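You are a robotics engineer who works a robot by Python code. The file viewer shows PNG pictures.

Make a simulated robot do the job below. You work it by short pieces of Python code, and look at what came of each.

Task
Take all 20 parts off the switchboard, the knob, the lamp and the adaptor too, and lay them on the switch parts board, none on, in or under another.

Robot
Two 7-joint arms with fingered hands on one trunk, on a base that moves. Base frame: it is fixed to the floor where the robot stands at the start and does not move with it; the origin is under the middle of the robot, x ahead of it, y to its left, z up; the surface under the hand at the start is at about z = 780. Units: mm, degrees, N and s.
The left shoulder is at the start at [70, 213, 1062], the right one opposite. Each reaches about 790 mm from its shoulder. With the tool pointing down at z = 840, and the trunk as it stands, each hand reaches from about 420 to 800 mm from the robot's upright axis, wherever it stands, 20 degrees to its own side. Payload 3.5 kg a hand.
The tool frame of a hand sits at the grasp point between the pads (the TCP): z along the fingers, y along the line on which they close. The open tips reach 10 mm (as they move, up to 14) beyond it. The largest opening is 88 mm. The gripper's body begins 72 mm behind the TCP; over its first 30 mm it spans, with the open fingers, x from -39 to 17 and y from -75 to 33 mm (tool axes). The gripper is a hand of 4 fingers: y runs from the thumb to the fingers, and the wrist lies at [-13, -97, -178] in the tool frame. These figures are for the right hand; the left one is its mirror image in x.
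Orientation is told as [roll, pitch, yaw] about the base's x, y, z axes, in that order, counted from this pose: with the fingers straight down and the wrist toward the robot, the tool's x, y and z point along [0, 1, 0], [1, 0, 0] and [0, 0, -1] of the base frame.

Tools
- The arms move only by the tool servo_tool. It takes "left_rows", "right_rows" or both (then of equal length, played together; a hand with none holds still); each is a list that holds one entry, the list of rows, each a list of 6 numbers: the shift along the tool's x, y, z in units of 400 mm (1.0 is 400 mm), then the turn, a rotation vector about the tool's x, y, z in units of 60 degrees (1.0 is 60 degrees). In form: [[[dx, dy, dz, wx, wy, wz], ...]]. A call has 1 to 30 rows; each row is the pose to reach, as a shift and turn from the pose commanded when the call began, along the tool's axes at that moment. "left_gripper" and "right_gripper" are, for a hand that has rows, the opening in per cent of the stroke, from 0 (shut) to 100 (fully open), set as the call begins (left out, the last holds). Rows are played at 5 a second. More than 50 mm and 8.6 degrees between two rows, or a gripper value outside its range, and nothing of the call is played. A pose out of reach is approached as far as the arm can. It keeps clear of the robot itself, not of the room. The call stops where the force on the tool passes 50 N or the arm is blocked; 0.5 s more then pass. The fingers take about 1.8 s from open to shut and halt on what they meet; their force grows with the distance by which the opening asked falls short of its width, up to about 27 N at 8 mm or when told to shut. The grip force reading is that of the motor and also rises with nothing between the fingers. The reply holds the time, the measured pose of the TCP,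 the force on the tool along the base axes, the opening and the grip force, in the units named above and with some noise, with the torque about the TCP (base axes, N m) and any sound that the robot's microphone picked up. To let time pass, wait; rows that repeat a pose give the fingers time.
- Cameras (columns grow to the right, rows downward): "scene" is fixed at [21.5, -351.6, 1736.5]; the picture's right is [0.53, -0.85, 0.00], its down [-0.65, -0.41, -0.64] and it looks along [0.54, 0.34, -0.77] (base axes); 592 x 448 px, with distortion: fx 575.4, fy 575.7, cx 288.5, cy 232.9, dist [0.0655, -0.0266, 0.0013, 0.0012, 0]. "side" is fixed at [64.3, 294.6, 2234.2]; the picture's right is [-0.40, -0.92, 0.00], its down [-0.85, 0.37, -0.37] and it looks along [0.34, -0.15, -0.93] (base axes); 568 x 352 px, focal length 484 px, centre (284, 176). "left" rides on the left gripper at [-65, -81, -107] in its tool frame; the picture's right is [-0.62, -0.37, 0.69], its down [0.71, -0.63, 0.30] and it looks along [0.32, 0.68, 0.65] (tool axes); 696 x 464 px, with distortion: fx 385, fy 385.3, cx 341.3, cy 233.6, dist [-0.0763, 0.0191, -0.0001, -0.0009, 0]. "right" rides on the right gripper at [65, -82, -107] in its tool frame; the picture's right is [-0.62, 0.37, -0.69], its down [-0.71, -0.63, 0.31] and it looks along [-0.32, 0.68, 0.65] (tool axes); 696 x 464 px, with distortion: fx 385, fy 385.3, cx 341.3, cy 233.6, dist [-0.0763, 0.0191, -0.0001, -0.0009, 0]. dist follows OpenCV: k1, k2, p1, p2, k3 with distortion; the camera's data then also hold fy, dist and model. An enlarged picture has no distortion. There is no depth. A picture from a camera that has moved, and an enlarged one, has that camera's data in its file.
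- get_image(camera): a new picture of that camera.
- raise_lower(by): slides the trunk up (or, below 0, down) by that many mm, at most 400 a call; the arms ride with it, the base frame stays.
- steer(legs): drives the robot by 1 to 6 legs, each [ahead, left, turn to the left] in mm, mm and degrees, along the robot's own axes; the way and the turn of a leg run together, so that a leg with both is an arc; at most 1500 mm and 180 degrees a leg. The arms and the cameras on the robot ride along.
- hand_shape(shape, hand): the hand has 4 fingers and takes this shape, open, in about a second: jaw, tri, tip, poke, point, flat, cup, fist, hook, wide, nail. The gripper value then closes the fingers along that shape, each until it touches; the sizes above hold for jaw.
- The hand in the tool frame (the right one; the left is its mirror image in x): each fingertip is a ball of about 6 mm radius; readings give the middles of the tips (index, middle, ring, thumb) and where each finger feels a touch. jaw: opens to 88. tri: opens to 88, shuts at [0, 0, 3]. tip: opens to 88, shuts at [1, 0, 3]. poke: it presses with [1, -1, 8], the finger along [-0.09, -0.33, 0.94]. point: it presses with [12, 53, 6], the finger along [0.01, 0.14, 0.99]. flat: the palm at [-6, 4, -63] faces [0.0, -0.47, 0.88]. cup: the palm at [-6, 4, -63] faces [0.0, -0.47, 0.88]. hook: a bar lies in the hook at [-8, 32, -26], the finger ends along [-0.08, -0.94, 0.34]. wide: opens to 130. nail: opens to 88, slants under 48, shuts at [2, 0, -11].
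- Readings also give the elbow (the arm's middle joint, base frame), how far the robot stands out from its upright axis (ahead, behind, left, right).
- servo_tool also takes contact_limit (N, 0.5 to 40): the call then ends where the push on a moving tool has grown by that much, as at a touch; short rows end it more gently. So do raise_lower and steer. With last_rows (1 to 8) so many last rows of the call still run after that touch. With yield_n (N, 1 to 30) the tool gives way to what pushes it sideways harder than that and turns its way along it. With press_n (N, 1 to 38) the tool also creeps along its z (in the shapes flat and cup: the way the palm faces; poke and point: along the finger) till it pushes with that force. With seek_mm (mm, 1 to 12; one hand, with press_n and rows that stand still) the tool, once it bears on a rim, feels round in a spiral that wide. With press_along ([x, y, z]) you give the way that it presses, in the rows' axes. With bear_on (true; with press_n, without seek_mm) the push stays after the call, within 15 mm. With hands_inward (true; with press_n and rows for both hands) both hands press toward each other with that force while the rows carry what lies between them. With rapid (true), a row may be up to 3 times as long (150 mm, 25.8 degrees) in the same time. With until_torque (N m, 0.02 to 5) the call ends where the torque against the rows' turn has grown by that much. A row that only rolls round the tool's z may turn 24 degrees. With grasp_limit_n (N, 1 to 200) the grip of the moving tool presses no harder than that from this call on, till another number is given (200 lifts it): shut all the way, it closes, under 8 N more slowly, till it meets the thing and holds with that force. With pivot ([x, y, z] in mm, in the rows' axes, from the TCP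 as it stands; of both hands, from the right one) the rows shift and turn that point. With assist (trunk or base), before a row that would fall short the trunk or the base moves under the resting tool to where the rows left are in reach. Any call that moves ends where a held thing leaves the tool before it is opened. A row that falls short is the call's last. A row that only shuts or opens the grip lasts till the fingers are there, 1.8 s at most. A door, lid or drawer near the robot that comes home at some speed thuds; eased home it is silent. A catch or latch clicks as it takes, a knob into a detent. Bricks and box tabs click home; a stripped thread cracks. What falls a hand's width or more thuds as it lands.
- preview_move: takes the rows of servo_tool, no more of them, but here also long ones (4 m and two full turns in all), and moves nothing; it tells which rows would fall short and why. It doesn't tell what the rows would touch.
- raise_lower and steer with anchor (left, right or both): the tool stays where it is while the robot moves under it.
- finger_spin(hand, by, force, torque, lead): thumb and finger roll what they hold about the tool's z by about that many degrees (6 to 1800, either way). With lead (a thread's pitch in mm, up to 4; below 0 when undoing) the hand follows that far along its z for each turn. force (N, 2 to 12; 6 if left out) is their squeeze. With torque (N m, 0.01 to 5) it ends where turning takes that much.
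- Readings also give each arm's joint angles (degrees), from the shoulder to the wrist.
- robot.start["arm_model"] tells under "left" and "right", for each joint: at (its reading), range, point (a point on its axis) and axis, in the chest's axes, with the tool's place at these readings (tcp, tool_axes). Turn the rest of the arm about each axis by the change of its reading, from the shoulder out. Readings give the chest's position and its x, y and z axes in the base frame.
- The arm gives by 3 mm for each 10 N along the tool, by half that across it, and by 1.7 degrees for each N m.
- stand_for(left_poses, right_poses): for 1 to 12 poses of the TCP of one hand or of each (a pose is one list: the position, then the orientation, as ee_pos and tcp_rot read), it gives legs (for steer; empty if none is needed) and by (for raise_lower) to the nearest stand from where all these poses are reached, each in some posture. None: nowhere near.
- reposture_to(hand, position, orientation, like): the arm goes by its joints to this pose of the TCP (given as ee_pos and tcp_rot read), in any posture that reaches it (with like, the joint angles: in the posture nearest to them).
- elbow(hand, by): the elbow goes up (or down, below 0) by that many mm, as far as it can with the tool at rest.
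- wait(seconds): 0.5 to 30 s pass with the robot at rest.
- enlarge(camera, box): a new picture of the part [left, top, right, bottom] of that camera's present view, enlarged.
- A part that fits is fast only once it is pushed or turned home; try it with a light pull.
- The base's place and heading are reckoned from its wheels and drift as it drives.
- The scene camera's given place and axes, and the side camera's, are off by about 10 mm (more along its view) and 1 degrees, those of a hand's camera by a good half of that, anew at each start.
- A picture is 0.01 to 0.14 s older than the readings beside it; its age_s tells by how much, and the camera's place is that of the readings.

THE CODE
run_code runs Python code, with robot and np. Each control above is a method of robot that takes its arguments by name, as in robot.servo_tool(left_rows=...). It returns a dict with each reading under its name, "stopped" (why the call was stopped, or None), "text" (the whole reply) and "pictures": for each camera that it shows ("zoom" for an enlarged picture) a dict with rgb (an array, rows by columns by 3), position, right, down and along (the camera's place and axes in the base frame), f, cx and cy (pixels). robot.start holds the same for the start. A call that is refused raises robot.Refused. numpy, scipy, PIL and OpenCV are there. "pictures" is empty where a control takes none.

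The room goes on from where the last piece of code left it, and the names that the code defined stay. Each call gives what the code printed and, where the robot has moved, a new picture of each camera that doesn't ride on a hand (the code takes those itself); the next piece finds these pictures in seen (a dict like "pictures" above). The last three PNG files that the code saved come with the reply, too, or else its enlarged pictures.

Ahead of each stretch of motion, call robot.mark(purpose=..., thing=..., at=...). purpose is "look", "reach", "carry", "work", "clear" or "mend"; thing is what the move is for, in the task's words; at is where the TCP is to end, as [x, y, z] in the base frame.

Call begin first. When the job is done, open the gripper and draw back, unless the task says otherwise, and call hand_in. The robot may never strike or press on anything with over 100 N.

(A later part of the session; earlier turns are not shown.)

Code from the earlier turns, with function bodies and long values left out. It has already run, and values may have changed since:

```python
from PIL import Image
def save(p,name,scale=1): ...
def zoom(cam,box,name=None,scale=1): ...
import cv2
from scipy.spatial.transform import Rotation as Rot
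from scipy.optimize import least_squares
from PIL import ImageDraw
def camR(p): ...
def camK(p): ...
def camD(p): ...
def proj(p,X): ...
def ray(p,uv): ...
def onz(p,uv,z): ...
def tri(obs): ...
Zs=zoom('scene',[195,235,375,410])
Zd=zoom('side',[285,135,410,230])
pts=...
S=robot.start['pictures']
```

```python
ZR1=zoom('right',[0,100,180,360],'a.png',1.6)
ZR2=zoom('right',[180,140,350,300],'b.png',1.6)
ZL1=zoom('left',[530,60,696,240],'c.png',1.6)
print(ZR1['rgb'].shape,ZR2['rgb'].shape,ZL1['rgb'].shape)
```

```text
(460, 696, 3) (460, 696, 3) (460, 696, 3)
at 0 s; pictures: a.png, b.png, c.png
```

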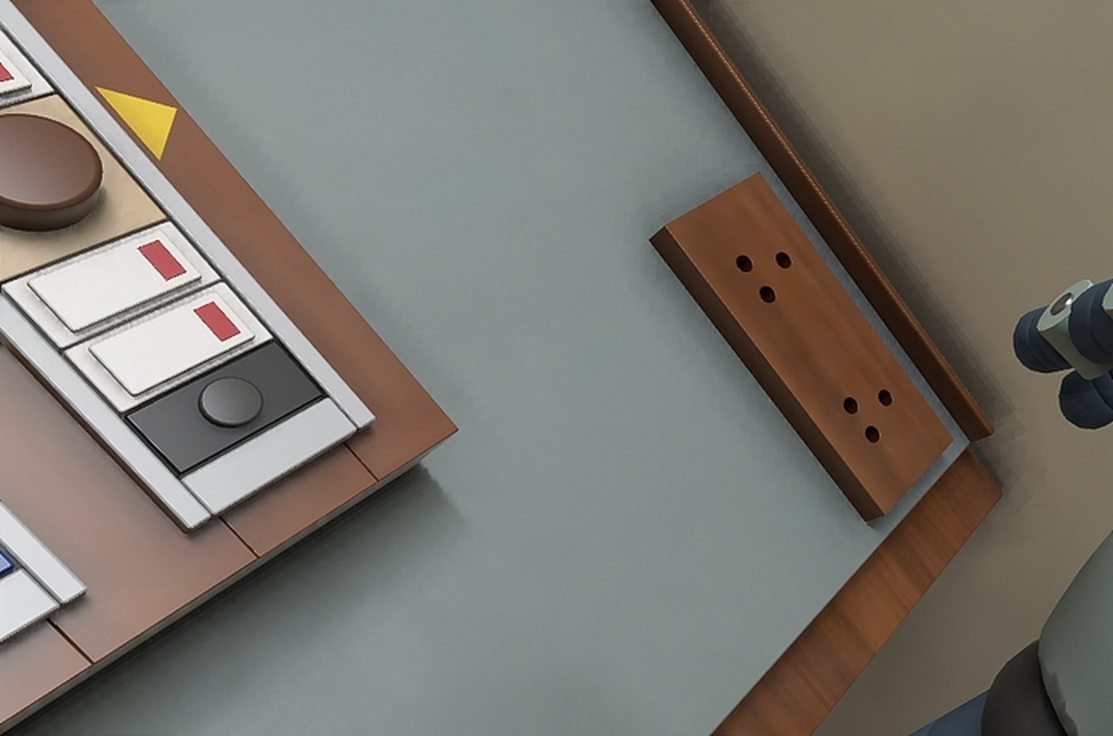

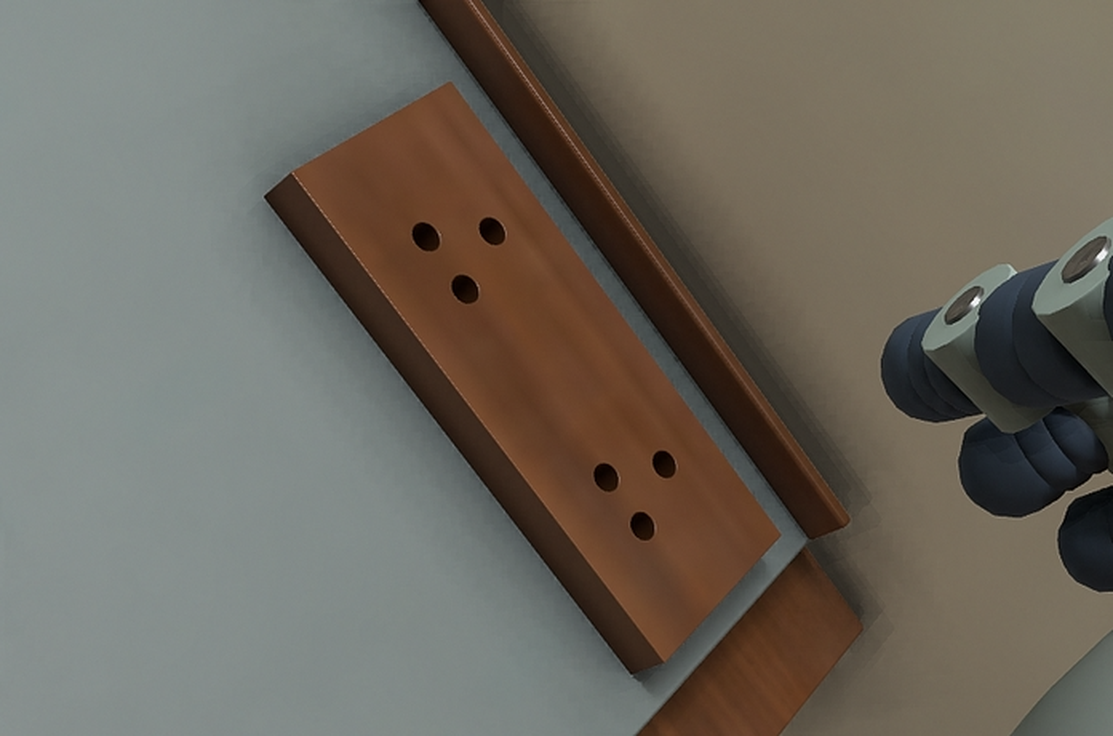

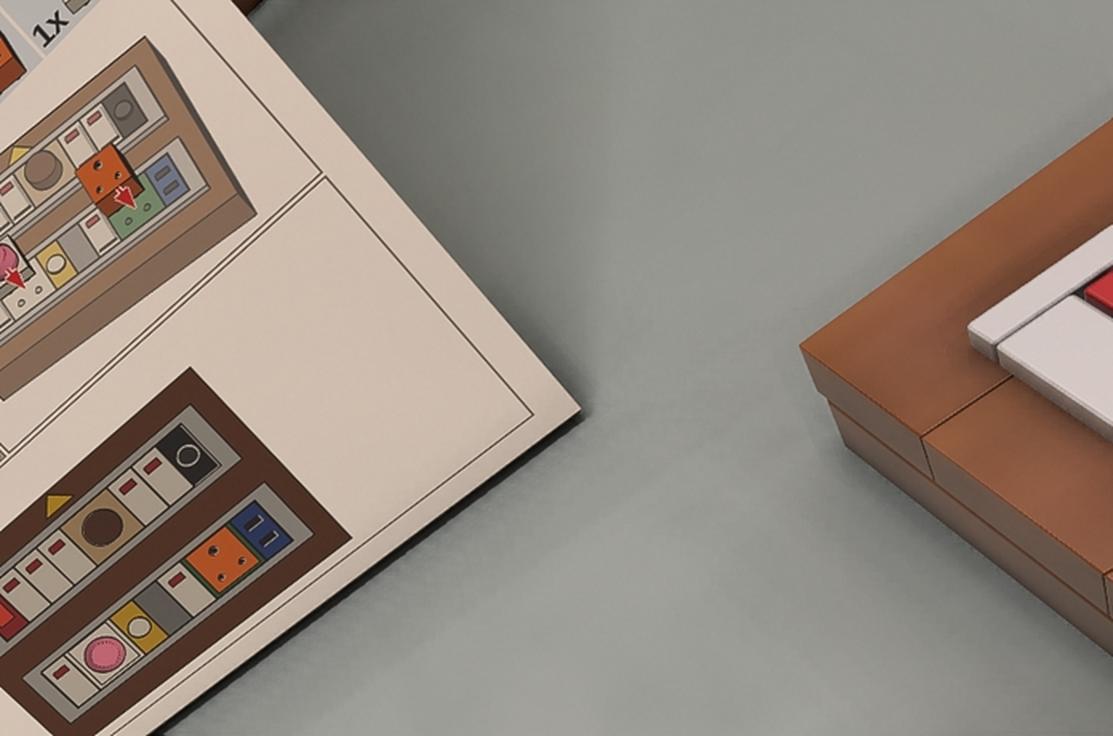

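```python
Z={}
Z['sd_card']=(zoom('side',[120,75,290,195]),2,'side')
Z['sc_card']=(zoom('scene',[135,10,335,240]),1,'scene')
Z['L1']=(ZL1,1.6,'left'); Z['R1']=(ZR1,1.6,'right'); Z['R2']=(ZR2,1.6,'right')
Z['sd_blk']=(zoom('side',[330,65,440,135]),1.6,'side')
Z['sc_blk']=(zoom('scene',[400,240,560,400]),1.6,'scene')
Z['Zs']=(Zs,1,'scene'); Z['Zd']=(Zd,1,'side')
Z['sc_fl']=(zoom('scene',[30,130,230,330]),1.6,'scene')
Z['sd_fl']=(zoom('side',[130,200,300,310]),1.8,'side')
Z['sd_fr']=(zoom('side',[300,170,470,260]),2,'side')
Z['sc_a']=(zoom('scene',[200,265,290,345]),1.8,'scene')
Z['sc_b']=(zoom('scene',[265,300,355,405]),1.8,'scene')
OBS=[]
def add(z,**kw):
    for k,uv in kw.items():
        p,s,c=Z[z]; OBS.append((z,k,(np.array(uv,float)+0.5)/s-0.5))
add('sd_card',cTL=(77,192),cBR=(1024,491),cBL=(270,672))
add('sc_card',cTL=(173,22),cBR=(373,437),cBL=(117,267))
add('L1',cBR=(580,409),sBL=(799,346),f2BL=(968,327))
add('sd_blk',h1=(271,243),h2=(265,293),h3=(309,283),h4=(475,196),h5=(471,245),h6=(514,235),kBL=(153,224),kBR=(559,130),kFR=(612,267),kFL=(202,363),kFLb=(199,382),tBR=(640,71),bBR=(565,96))
add('R2',h1=(491,231),h2=(426,237),h3=(465,289),h4=(664,464),h5=(606,477),h6=(642,526),kBL=(451,82),kFL=(293,172),kFR=(665,663),kBR=(780,535),kFLb=(264,197),tBR=(863,628),bBR=(806,540),kFRb=(632,675))
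add('sc_blk',h4=(504,219),h5=(458,241),h6=(499,265),kBR=(626,244),kFR=(547,351),kFRb=(538,373),tBR=(770,308),bBR=(671,246))
add('R1',sBR=(458,430),f2BR=(374,418),f2FR=(188,529),f1BR=(86,590),trA=(177,109),trL=(96,87),trR=(160,159))
add('Zd',sBR=(398,32),f2BR=(388,55),f2FR=(410,118),trA=(247,69),trL=(235,87),trR=(267,81),sBL=(92,105),f2BL=(119,120))
add('Zs',trA=(395,109),trL=(368,112),trR=(397,133),sBL=(261,15),f2BL=(255,36))
add('sc_fl',bFL=(187,271)); add('sd_fl',bFL=(210,398))
add('sd_fr',bFR=(981,233),sFL=(77,388),sFR=(655,241),f1FL=(105,324),f1FR=(607,199),f1BR=(568,82),f1BL=(69,205),f2FL=(53,149),adA=(462,122),adL=(457,172),adR=(498,161))
add('sc_a',sFL=(89,380),f1FL=(239,320),f1BL=(467,118),f2FL=(567,33))
add('sc_b',sFR=(583,720),f1FR=(591,582),f1BR=(756,389),f2FR=(832,308),adA=(495,210),adL=(396,253),adR=(464,304))
names=sorted(set(k for _,k,_ in OBS))
cams=['scene','side','left','right']
def adj(p,c):
    q=dict(p); R=camR(p)@Rot.from_rotvec(np.radians(c[3:])).as_matrix().T
    q['position']=p['position']+c[:3]; q['right'],q['down'],q['along']=R; return q
groups={'s':['sBL','sBR','sFL','sFR','trA','trL','trR'],'f':[n for n in names if n[0]=='f'],'k':['h1','h2','h3','h4','h5','h6','kBL','kBR','kFL','kFR'],'b':['bBR','bFL','bFR','kFLb','kFRb'],'c':['cBR','cBL'],'ad':['adA','adL','adR']}
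X0=[]
for n in names:
    o=[(Z[z][0],uv) for z,k,uv in OBS if k==n]
    X0.append(tri(o)[0] if len(o)>1 else onz(*o[0],800))
def res(x):
    C=x[:24].reshape(4,6); P=dict(zip(names,x[24:].reshape(-1,3))); r=[]
    for z,k,uv in OBS:
        p,s,c=Z[z]; q=adj(p,C[cams.index(c)]); r+=list((proj(q,P[k])[0]-uv)/1.0)
    for i,c in enumerate(cams):
        sp,sr=(8,0.7) if i<2 else (4,0.4)
        r+=list(C[i,:3]/sp)+list(C[i,3:]/sr)
    for g in groups.values():
        zz=np.array([P[n][2] for n in g]); r+=list((zz-zz.mean())/0.3)
    return np.array(r)
sol=least_squares(res,np.r_[np.zeros(24),np.ravel(X0)])
C=sol.x[:24].reshape(4,6); P=dict(zip(names,sol.x[24:].reshape(-1,3)))
np.set_printoptions(precision=2)
print(C, np.sqrt(np.mean(sol.fun[:2*len(OBS)]**2)))
for n in names: print(n,P[n].round(1))
cov=np.linalg.inv(sol.jac.T@sol.jac); i=24+3*names.index('sFL'); print(np.sqrt(np.diag(cov))[i:i+3])
```

```text
[[ -3.61 -10.4    2.22   0.17   0.33  -0.28]
 [  3.48   6.49  -8.52   0.67  -0.08   0.55]
 [ -1.32   1.68   0.33   0.17  -0.04   0.01]
 [  1.35  -0.7    1.24  -0.15  -0.11  -0.17]] 0.43005818777755556
adA [ 451.6 -121.4  886.5]
adL [ 431.4 -108.6  886.5]
adR [ 428.5 -127.4  886.5]
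bBR [ 779.8 -416.9  796. ]
bFL [469.1 538.4 796. ]
bFR [ 331.6 -346.2  796. ]
cBL [717.8 484.3 801.5]
cBR [653.8  71.9 801.6]
cTL [ 866.5  462.7 1059.3]
f1BL [495.6  48.8 853.9]
f1BR [ 459.6 -183.9  853.9]
f1FL [437.8  58.3 853.9]
f1FR [ 401.4 -175.4  853.8]
f2BL [580.6  34.9 853.9]
f2BR [ 544.3 -196.8  853.8]
f2FL [521.5  44.1 853.8]
f2FR [ 485.9 -188.1  853.8]
h1 [ 756.7 -262.8  812.4]
h2 [ 736.5 -250.2  812.4]
h3 [ 733.5 -268.9  812.4]
h4 [ 743.1 -351.6  812.4]
h5 [ 722.7 -338.9  812.4]
h6 [ 719.8 -357.7  812.4]
kBL [ 785.5 -222.4  812.4]
kBR [ 758.  -399.3  812.4]
kFL [ 717.6 -211.8  812.4]
kFLb [ 716.8 -212.   796. ]
kFR [ 689.9 -388.6  812.4]
kFRb [ 689.6 -389.   795.9]
sBL [605.9  48.  843.7]
sBR [ 563.8 -217.6  843.8]
sFL [418.2  78.8 843.8]
sFR [ 377.6 -187.7  843.8]
tBR [ 787.9 -464.   775.9]
trA [583.4 -84.5 843.9]
trL [571.3 -68.6 843.8]
trR [566.7 -95.5 843.8]
[3.28 3.12 4.95]
at 0 s; pictures: 031_zoom.png, 032_zoom.png, 033_zoom.png
```

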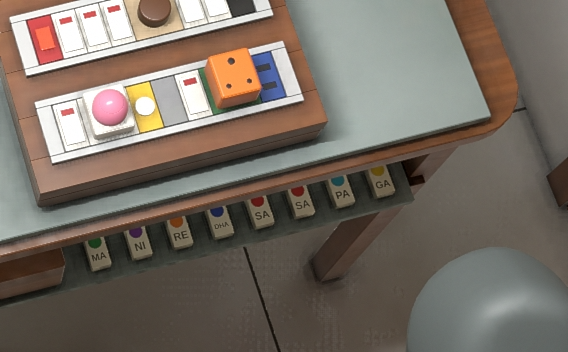

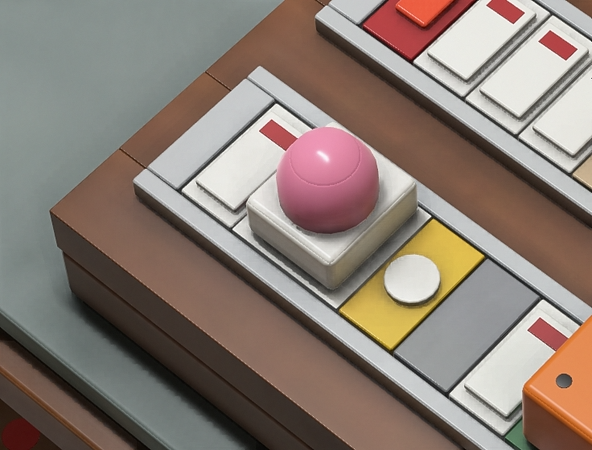

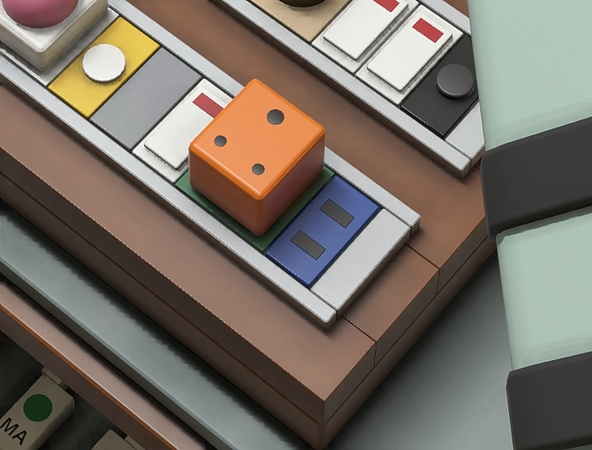

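```python
CAL={c:C[i].copy() for i,c in enumerate(cams)}
O=np.mean([P[k] for k in ['sBL','sBR','sFL','sFR']],0)
v=(P['sBL']-P['sBR']+P['sFL']-P['sFR']); YAW=np.degrees(np.arctan2(-v[0],v[1])); print(O,YAW)
def Rz(a): return Rot.from_euler('z',a,degrees=True).as_matrix()
def W(u,v,w=0): return O+Rz(YAW)@np.array([u,v,w],float)
def Linv(X): return Rz(YAW).T@(np.array(X,float)-O)
for n in names: print(n,Linv(P[n]).round(1),end='; ')
def rect(p,w,ur,vr,s=4,name=None,grid=10,lab=20):
    # top view: picture up = +u, picture right = -v
    H=int((ur[1]-ur[0])*s);Wd=int((vr[1]-vr[0])*s)
    jj,ii=np.meshgrid(np.arange(Wd),np.arange(H))
    U=ur[1]-ii/s;V=vr[1]-jj/s
    X=O+np.stack([U,V,np.full(U.shape,float(w))],-1).reshape(-1,3)@Rz(YAW).T
    Xc=(X-p['position'])@camR(p).T
    zz=np.maximum(Xc[:,2],1e-3); x=Xc[:,0]/zz;y=Xc[:,1]/zz;r2=x*x+y*y;k1,k2,p1,p2,k3=camD(p)
    f=1+k1*r2+k2*r2*r2; xd=x*f+2*p1*x*y+p2*(r2+2*x*x); yd=y*f+p1*(r2+2*y*y)+2*p2*x*y
    K=camK(p); mx=(K[0,0]*xd+K[0,2]); my=(K[1,1]*yd+K[1,2]); mx[r2>2]=-10
    im=cv2.remap(np.asarray(p['rgb']).astype(np.uint8),mx.reshape(H,Wd).astype(np.float32),my.reshape(H,Wd).astype(np.float32),cv2.INTER_CUBIC)
    if name:
        I=Image.fromarray(im);d=ImageDraw.Draw(I,'RGBA')
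        if grid:
            for u in np.arange(np.ceil(ur[0]/grid)*grid,ur[1],grid):
                d.line([(0,(ur[1]-u)*s),(Wd,(ur[1]-u)*s)],fill=(0,255,255,110 if u%lab==0 else 45))
                if u%lab==0:d.text((2,(ur[1]-u)*s),str(int(u)),fill=(255,255,0))
            for v in np.arange(np.ceil(vr[0]/grid)*grid,vr[1],grid):
                d.line([((vr[1]-v)*s,0),((vr[1]-v)*s,H)],fill=(0,255,255,110 if v%lab==0 else 45))
                if v%lab==0:d.text(((vr[1]-v)*s+2,2),str(int(v)),fill=(255,255,0))
        I.save(name)
    return im
rect(adj(Zs,CAL['scene']),10,(-110,110),(-150,150),4,'a.png')
rect(adj(Zd,CAL['side']),10,(-110,110),(-150,150),4,'b.png')
rect(adj(S['side'],CAL['side']),-48,(-200,420),(-360,680),1.2,'c.png',grid=50,lab=100);
```

```text
[491.4  -69.63 843.78] -8.833609280313821
adA [-31.3 -57.3  42.7]; adL [-53.3 -47.7  42.7]; adR [-53.3 -66.8  42.7]; bBR [ 338.3 -298.8  -47.8]; bFL [-115.4  597.4  -47.8]; bFR [-115.4 -297.9  -47.8]; cBL [138.6 582.2 -42.3]; cBR [138.8 164.8 -42.2]; cTL [288.9 583.6 215.5]; f1BL [-14.1 117.7  10.1]; f1BR [ -13.9 -117.8   10.1]; f1FL [-72.6 118.1  10.1]; f1FR [ -72.7 -118.3   10. ]; f2BL [ 72.1 117.   10.1]; f2BR [  71.8 -117.5   10.1]; f2FL [ 12.2 117.   10. ]; f2FR [  12.8 -117.9   10. ]; h1 [ 291.8 -150.1  -31.4]; h2 [ 269.9 -140.8  -31.4]; h3 [ 269.8 -159.7  -31.4]; h4 [ 292.  -240.   -31.3]; h5 [ 269.9 -230.6  -31.3]; h6 [ 269.9 -249.5  -31.3]; kBL [ 314.1 -105.8  -31.3]; kBR [ 314.1 -284.8  -31.4]; kFL [ 245.4 -105.7  -31.4]; kFLb [ 244.6 -106.   -47.8]; kFR [ 245.1 -284.7  -31.4]; kFRb [ 244.9 -285.2  -47.8]; sBL [ 95.1 133.8  -0.1]; sBR [  94.3 -135.1    0. ]; sFL [-95.1 135.4  -0. ]; sFR [ -94.3 -134.1    0.1]; tBR [ 353.6 -344.2  -67.9]; trA [93.1 -0.5  0.1]; trL [78.8 13.3  0. ]; trR [ 78.4 -14.    0.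 ];
at 0 s; pictures: a.png, b.png, c.png
```

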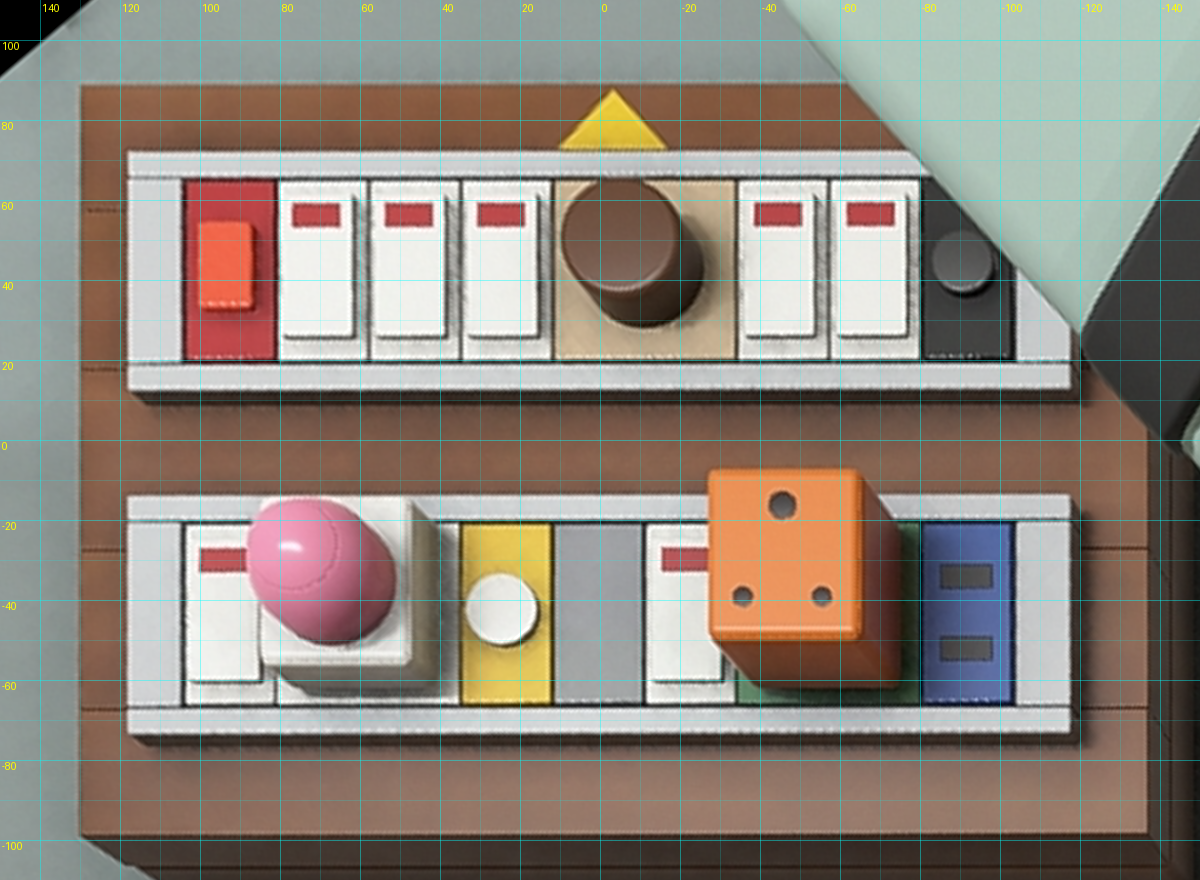

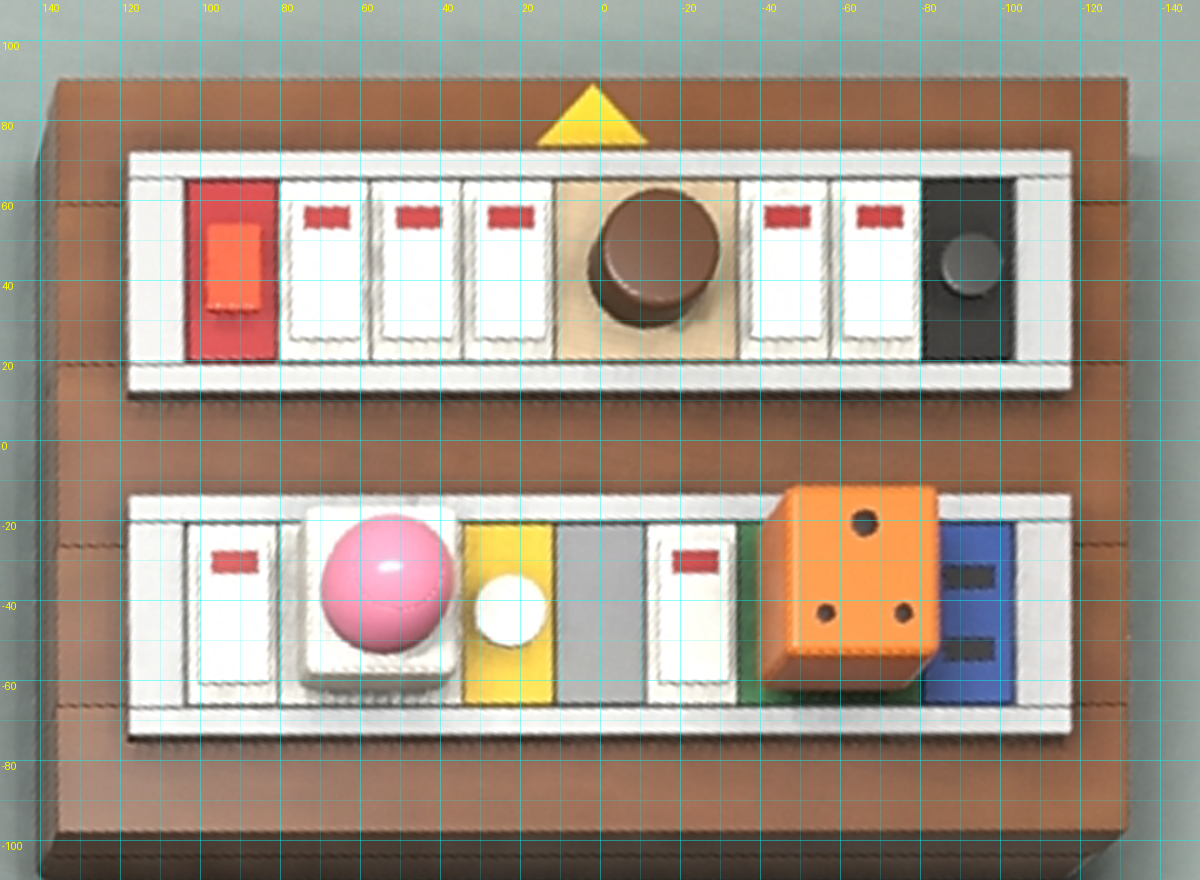

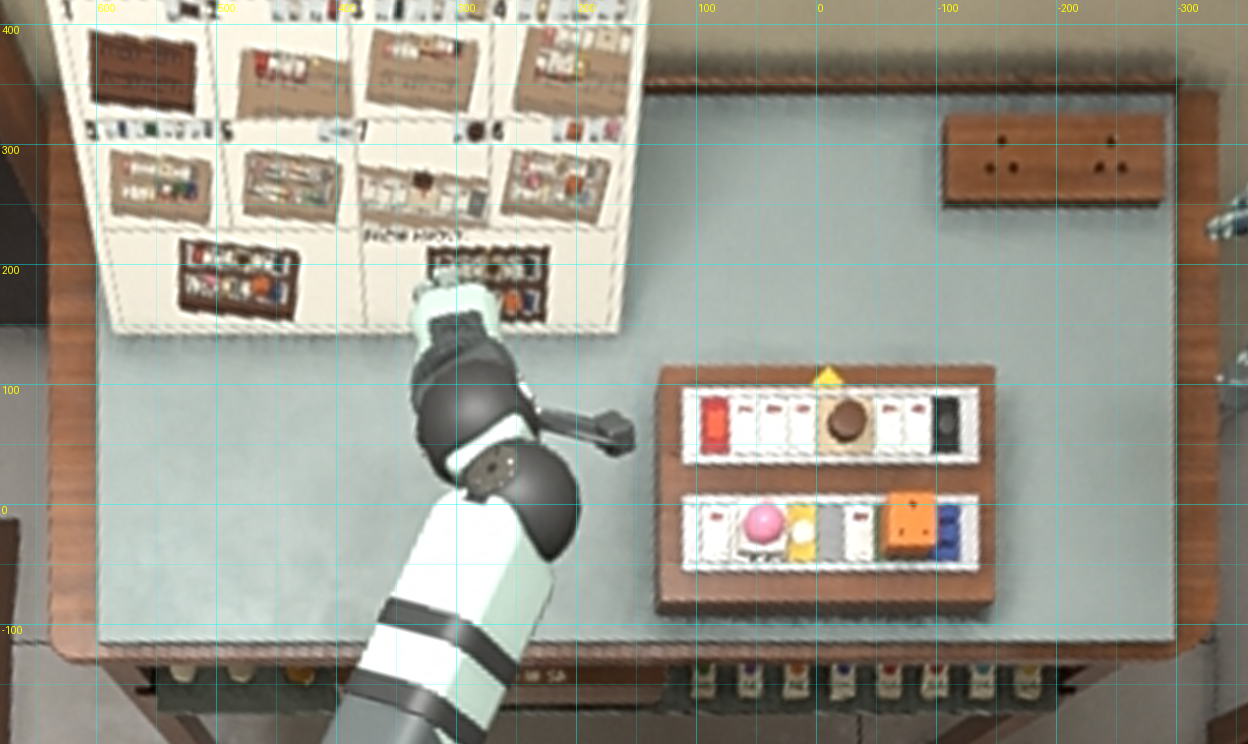

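```python
zoom('left',[400,10,490,90],'a.png',1.5)
zoom('left',[320,0,430,90],'b.png',1.5)
zoom('left',[215,50,335,170],'c.png',1.5)
```

```text
at 0 s; pictures: a.png, b.png, c.png
```

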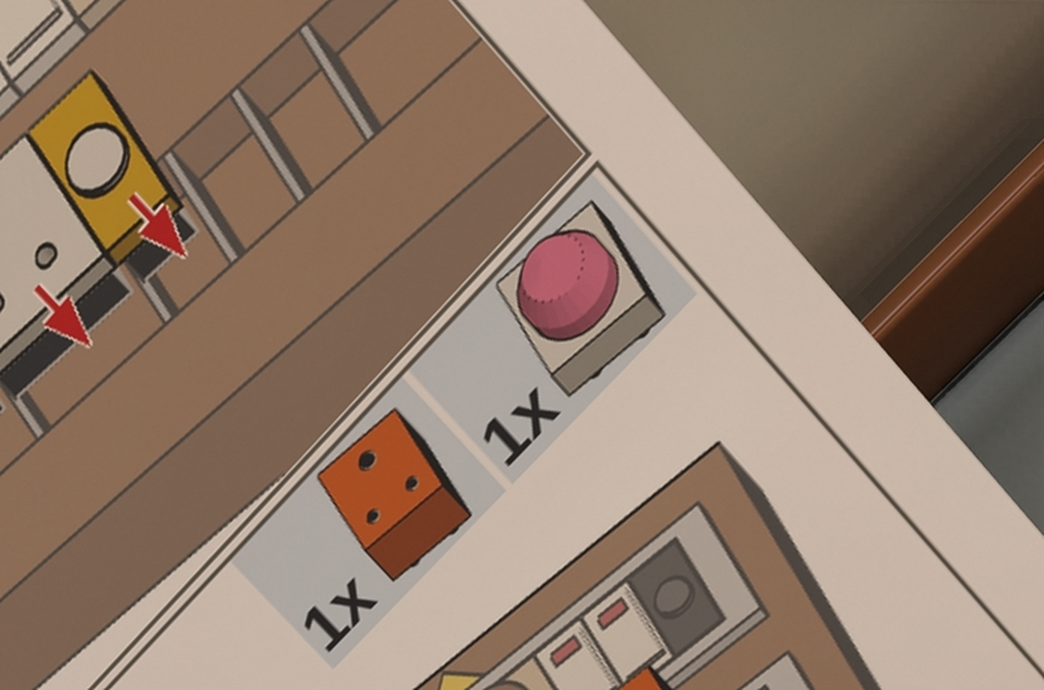

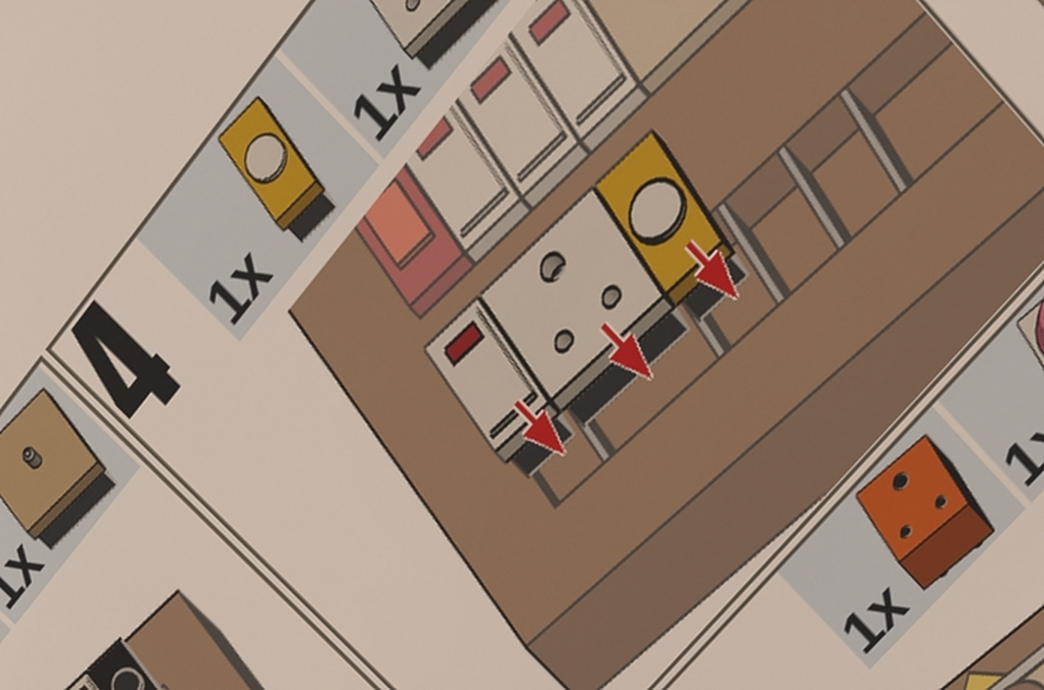

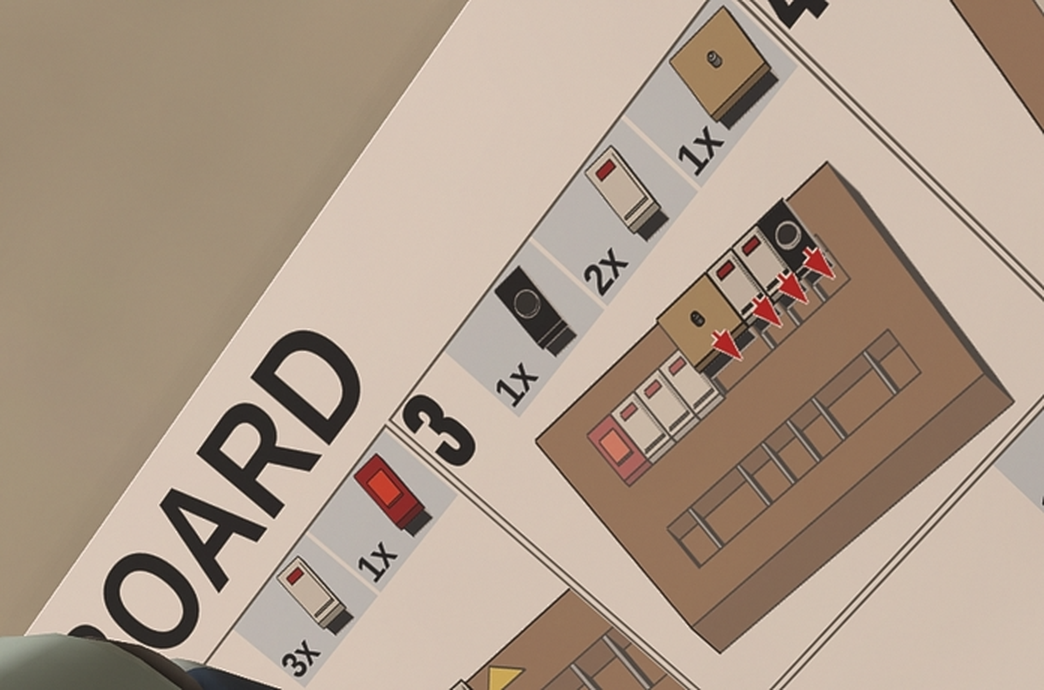

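```python
from scipy.spatial.transform import Slerp
R0=np.array([[0,1,0],[1,0,0],[0,0,-1.]]).T
def RofE(e): return Rot.from_euler('xyz',e,degrees=True).as_matrix()@R0
def EofR(R): return Rot.from_matrix(R@R0.T).as_euler('xyz',degrees=True)
last=robot.start
CMD={h:(np.array(last[h+'_ee_pos'],float),RofE(last[h+'_tcp_rot'])) for h in ('left','right')}
def rel(h,poses,base=None):
    p0,Rc=base or CMD[h]
    return [list(map(float,np.r_[Rc.T@(p-p0)/400,np.degrees(Rot.from_matrix(Rc.T@R).as_rotvec())/60])) for p,R in poses]
def RD(yaw=0,roll=0,pitch=0): return Rz(YAW+yaw)@Rot.from_euler('xy',[roll,pitch],degrees=True).as_matrix()@R0
def prev(h,poses):
    r=robot.preview_move(**{h+'_rows':[rel(h,poses)]}); return r['text']
print(prev('right',[(W(-43,-57,100),RD()),(W(-43,-57,25),RD()),(W(-43,-92,4),RD()),(W(-43,0,4),RD()),(W(43,0,4),RD()),(W(200,0,-40),RD()),(W(200,-220,-40),RD()),(W(-60,-220,-30),RD()),(W(-60,-180,-30),RD())]))
print(prev('left',[(W(-43,57,100),RD()),(W(-43,57,25),RD()),(W(-43,92,4),RD()),(W(-43,0,4),RD()),(W(43,0,4),RD()),(W(70,330,-40),RD()),(W(-70,200,-30),RD()),(W(-70,420,-30),RD())]))
def P6(p,R): return list(map(float,np.r_[p,EofR(R)]))
print(robot.stand_for(right_poses=[P6(*a) for a in [(W(-43,-57,100),RD()),(W(-43,-92,4),RD()),(W(-43,0,4),RD()),(W(200,0,-40),RD()),(W(200,-220,-40),RD()),(W(-60,-180,-30),RD())]],left_poses=[P6(*a) for a in [(W(-43,0,4),RD()),(W(-43,57,100),RD()),(W(70,330,-40),RD()),(W(-70,200,-30),RD())]])['text'])
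```

```text
every row is in reach
right fingertips at the last pose, as now bent (base frame): [[453.0, -240.0, 812.0], [452.0, -254.0, 811.0], [450.0, -267.0, 814.0], [355.0, -229.0, 813.0]]
every row is in reach
left fingertips at the last pose, as now bent (base frame): [[535.0, 344.0, 813.0], [538.0, 358.0, 812.0], [540.0, 372.0, 815.0], [438.0, 364.0, 814.0]]
legs: [[75.0, -75.0, 0.0]]
by: 100.0
at 0 s; pictures: scene, side
```

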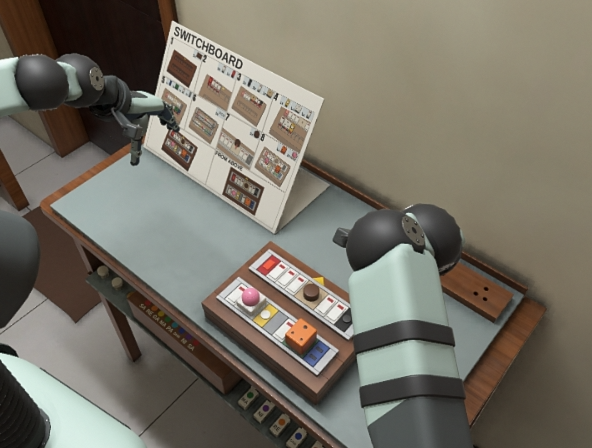

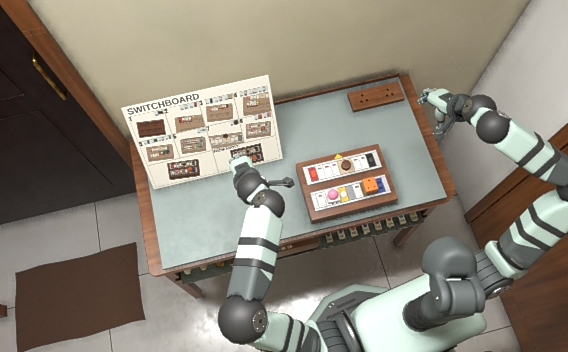

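```python
LOG=[]
def meas(r,h): return np.array(r[h+'_ee_pos'],float),RofE(r[h+'_tcp_rot'])
def path(start,wps,vmax=36,amax=14,rad=25,wmax=7.5,v0=0,v1=0):
    """smooth rows through waypoints (corners rounded), eased at both ends"""
    pts=[start[0]]+[np.array(w[0],float) for w in wps]; Rs=[start[1]]+[w[1] for w in wps]
    rads=[0]+[(w[2] if len(w)>2 else rad) for w in wps]
    dense=[pts[0]];key=[0]
    for i in range(1,len(pts)):
        if i<len(pts)-1:
            a,b,c=pts[i-1],pts[i],pts[i+1];la=np.linalg.norm(b-a);lc=np.linalg.norm(c-b)
            ra=min(rads[i],la*(0.5 if i>1 else 0.95));rc=min(rads[i],lc*(0.5 if i<len(pts)-2 else 0.95))
            p1=b+(a-b)/max(la,1e-6)*ra;p2=b+(c-b)/max(lc,1e-6)*rc
            dense+=list(np.linspace(dense[-1],p1,20)[1:])
            t=np.linspace(0,1,21)[1:,None];key.append(len(dense)+9);dense+=list((1-t)**2*p1+2*t*(1-t)*b+t*t*p2)
        else:
            dense+=list(np.linspace(dense[-1],pts[i],20)[1:]);key.append(len(dense)-1)
    dense=np.array(dense); s=np.r_[0,np.cumsum(np.linalg.norm(np.diff(dense,axis=0),axis=1)+1e-6)]
    sl=Slerp(s[key],Rot.from_matrix(Rs)); RR=sl(np.clip(s,0,s[-1]))
    da=np.degrees((RR[1:]*RR[:-1].inv()).magnitude())
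    g=np.r_[0,np.cumsum(np.maximum(np.diff(s),da*vmax/wmax))]; L=g[-1]
    for n in range(1,200):
        k=np.arange(n); st=np.minimum(vmax,np.minimum(v0+amax*(k+0.7),v1+amax*(n-k-0.3)))
        if st.sum()>=L: break
    gg=np.cumsum(st)*L/st.sum(); ss=np.clip(np.interp(gg,g,s),0,s[-1])
    return [(np.array([np.interp(x,s,dense[:,j]) for j in range(3)]),sl([x]).as_matrix()[0]) for x in ss]
def show(r,hs=('left','right')):
    for h in hs:
        p,R=meas(r,h)
        print(h,'uvw',Linv(p).round(1),'cmd',Linv(CMD[h][0]).round(1),'rot',np.array(r[h+'_tcp_rot']),'F',r[h+'_force'],'T',r[h+'_wrist_torque'],'gap',r[h+'_finger_gap'],'gf',r[h+'_finger_force'])
    ex={k:v for k,v in r.items() if k not in robot.start and k!='pictures'}
    print('t',r['time'],'stopped',r['stopped'],ex)
def play(left=None,right=None,lg=None,rg=None,quiet=False,**kw):
    global last
    args=dict(kw);ps={}
    if left is not None and right is not None:
        n=max(len(left),len(right)); left=left+[left[-1]]*(n-len(left)); right=right+[right[-1]]*(n-len(right))
    for h,po,g in (('left',left,lg),('right',right,rg)):
        if po is not None:
            args[h+'_rows']=[rel(h,po)];ps[h]=po[-1]
            if g is not None: args[h+'_gripper']=float(np.clip(g/88*100,0,100))
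    r=robot.servo_tool(**args); last=r; LOG.append({k:v for k,v in r.items() if k!='pictures'})
    for h in ps:
        CMD[h]=ps[h] if (r['stopped'] is None and 'press_n' not in kw and 'yield_n' not in kw) else meas(r,h)
    if not quiet: show(r,tuple(ps))
    return r
def go(h,wps,g=None,pk={},**kw):
    po=path(CMD[h],wps,**pk)
    return play(**{h:po,h[0]+'g':g},**kw)
def mark(purpose,thing,at): robot.mark(purpose=purpose,thing=thing,at=[float(x) for x in at])
def pic(c,name=None,scale=1.5):
    p=robot.get_image(camera=c)['pictures'][c]
    if name: save(p,name,scale)
    return p
mark('reach','the adaptor',W(-42,-57.5,95))
r=robot.hand_shape(shape='tri',hand='right'); print(r['right_fingertips'],r['right_finger_gap'])
r=go('right',[(W(-42,-75,170),RD()),(W(-42,-57.5,95),RD())],g=62,pk=dict(rad=60))
print(r['text'])
PR1=pic('right','a.png')
```

```text
[[7.1, 48.6, 1.9], [-7.2, 50.3, 3.0], [-21.7, -5.1, -40.1], [-0.2, -50.0, 0.5]] 86.0
right uvw [-41.9 -55.1  96.8] cmd [-42.  -57.5  95. ] rot [-0.2  0.  -8.6] F [0.2, -0.4, -0.3] T [-0.01, 0.03, 0.02] gap 62.8 gf 0.0
t 4.0 stopped None {"right joints allow a turn about the tool's z of": [90.0, -210.0]}
time: 4.0
left_ee_pos: [517.6, 218.3, 1087.5]
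left_tcp_rot: [0.0, 0.2, -0.1]
left_force: [-0.3, -1.0, 0.3]
left_wrist_torque: [0.03, -0.04, 0.01]
left_finger_gap: 87.5
left_finger_force: 0.1
left_shape: jaw
left_fingertips: [[-4.8, 49.5, 1.3], [8.4, 50.1, 3.1], [23.2, 49.7, 0.2], [0.1, -49.8, 1.4]]
left_joint angles: [161.9, 30.2, 38.2, 101.6, 52.9, -23.0, -24.8]
left_elbow: [174.3, 345.1, 1306.6]
right_ee_pos: [441.5, -117.6, 940.6]
right_tcp_rot: [-0.2, 0.0, -8.6]
right_force: [0.2, -0.4, -0.3]
right_wrist_torque: [-0.01, 0.03, 0.02]
right_finger_gap: 62.8
right_finger_force: 0.0
right_shape: tri
right_fingertips: [[6.9, 36.5, 2.4], [-7.2, 36.8, 2.3], [-20.4, -5.6, -45.9], [-0.1, -37.2, 3.4]]
right_joint angles: [145.7, 20.7, 54.9, 130.3, 62.5, 2.3, 20.1]
right_elbow: [243.0, -294.1, 1288.7]
right joints allow a turn about the tool's z of: [90.0, -210.0]
trunk travel left (down, up): [-625.0, 215.0]
robot x, y, heading: [2.0, -3.2, 0.0]
stands out: [582.0, 265.0, 423.0, 366.0]
chest position: [2.1, 1.3, 1061.5]
chest axes: [[1.0, 0.0, -0.0027], [0.0, 1.0, -0.0004], [0.0027, 0.0004, 1.0]]
at 4 s; pictures: scene, side, a.png
```

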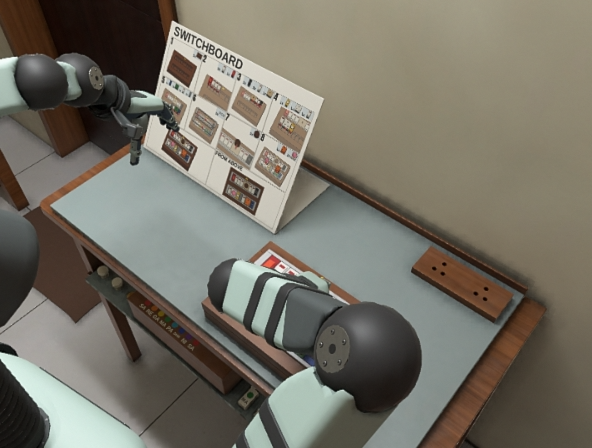

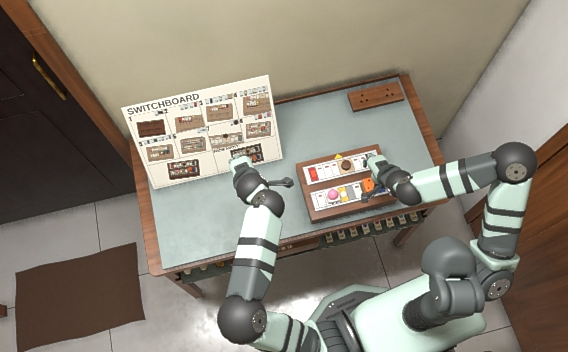

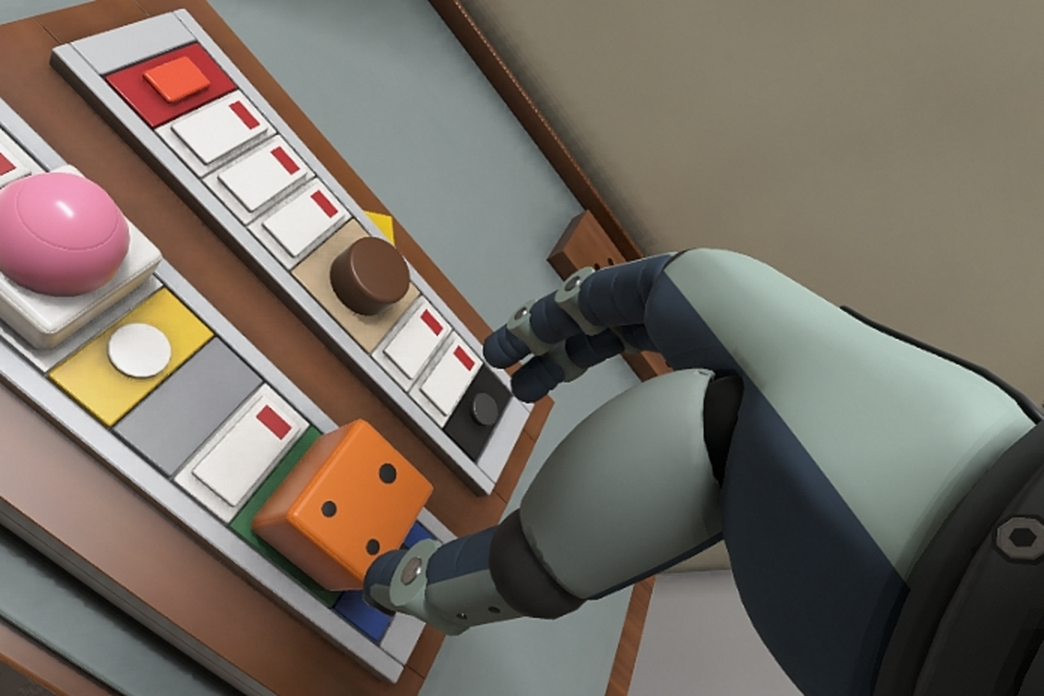

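```python
A=[]
for i in range(8):
    r=robot.get_image(camera='right'); A.append(np.r_[r['right_ee_pos'],r['right_tcp_rot'],r['pictures']['right']['position'],r['left_ee_pos'],r['time']] if 'right_ee_pos' in r else r['pictures']['right']['position'])
print(np.array(A)); print(r.keys())
def adjh(p,h):
    # correction is fixed in the camera's own frame
    R=camR(p); c=CALH[h]; q=dict(p); q['position']=p['position']+R.T@c[:3]
    q['right'],q['down'],q['along']=Rot.from_rotvec(np.radians(c[3:])).as_matrix().T@R; return q
CALH={h:np.r_[camR(S[h])@CAL[h][:3],camR(S[h])@CAL[h][3:]] for h in ('left','right')}
rect(adjh(PR1,'right'),10,(-110,110),(-150,150),4,'a.png')
ZR3=zoom('right',[0,0,300,200],'b.png',1.6)
ZR4=zoom('right',[60,224,420,464],'c.png',1.6)
```

```text
[[ 371.4  -42.8 1048.8]
 [ 371.4  -42.8 1048.8]
 [ 371.4  -42.8 1048.8]
 [ 371.4  -42.8 1048.8]
 [ 371.4  -42.8 1048.8]
 [ 371.4  -42.8 1048.8]
 [ 371.4  -42.8 1048.8]
 [ 371.4  -42.8 1048.8]]
dict_keys(['stopped', 'text', 'taken', 'pictures'])
at 4 s; pictures: a.png, b.png, c.png
```

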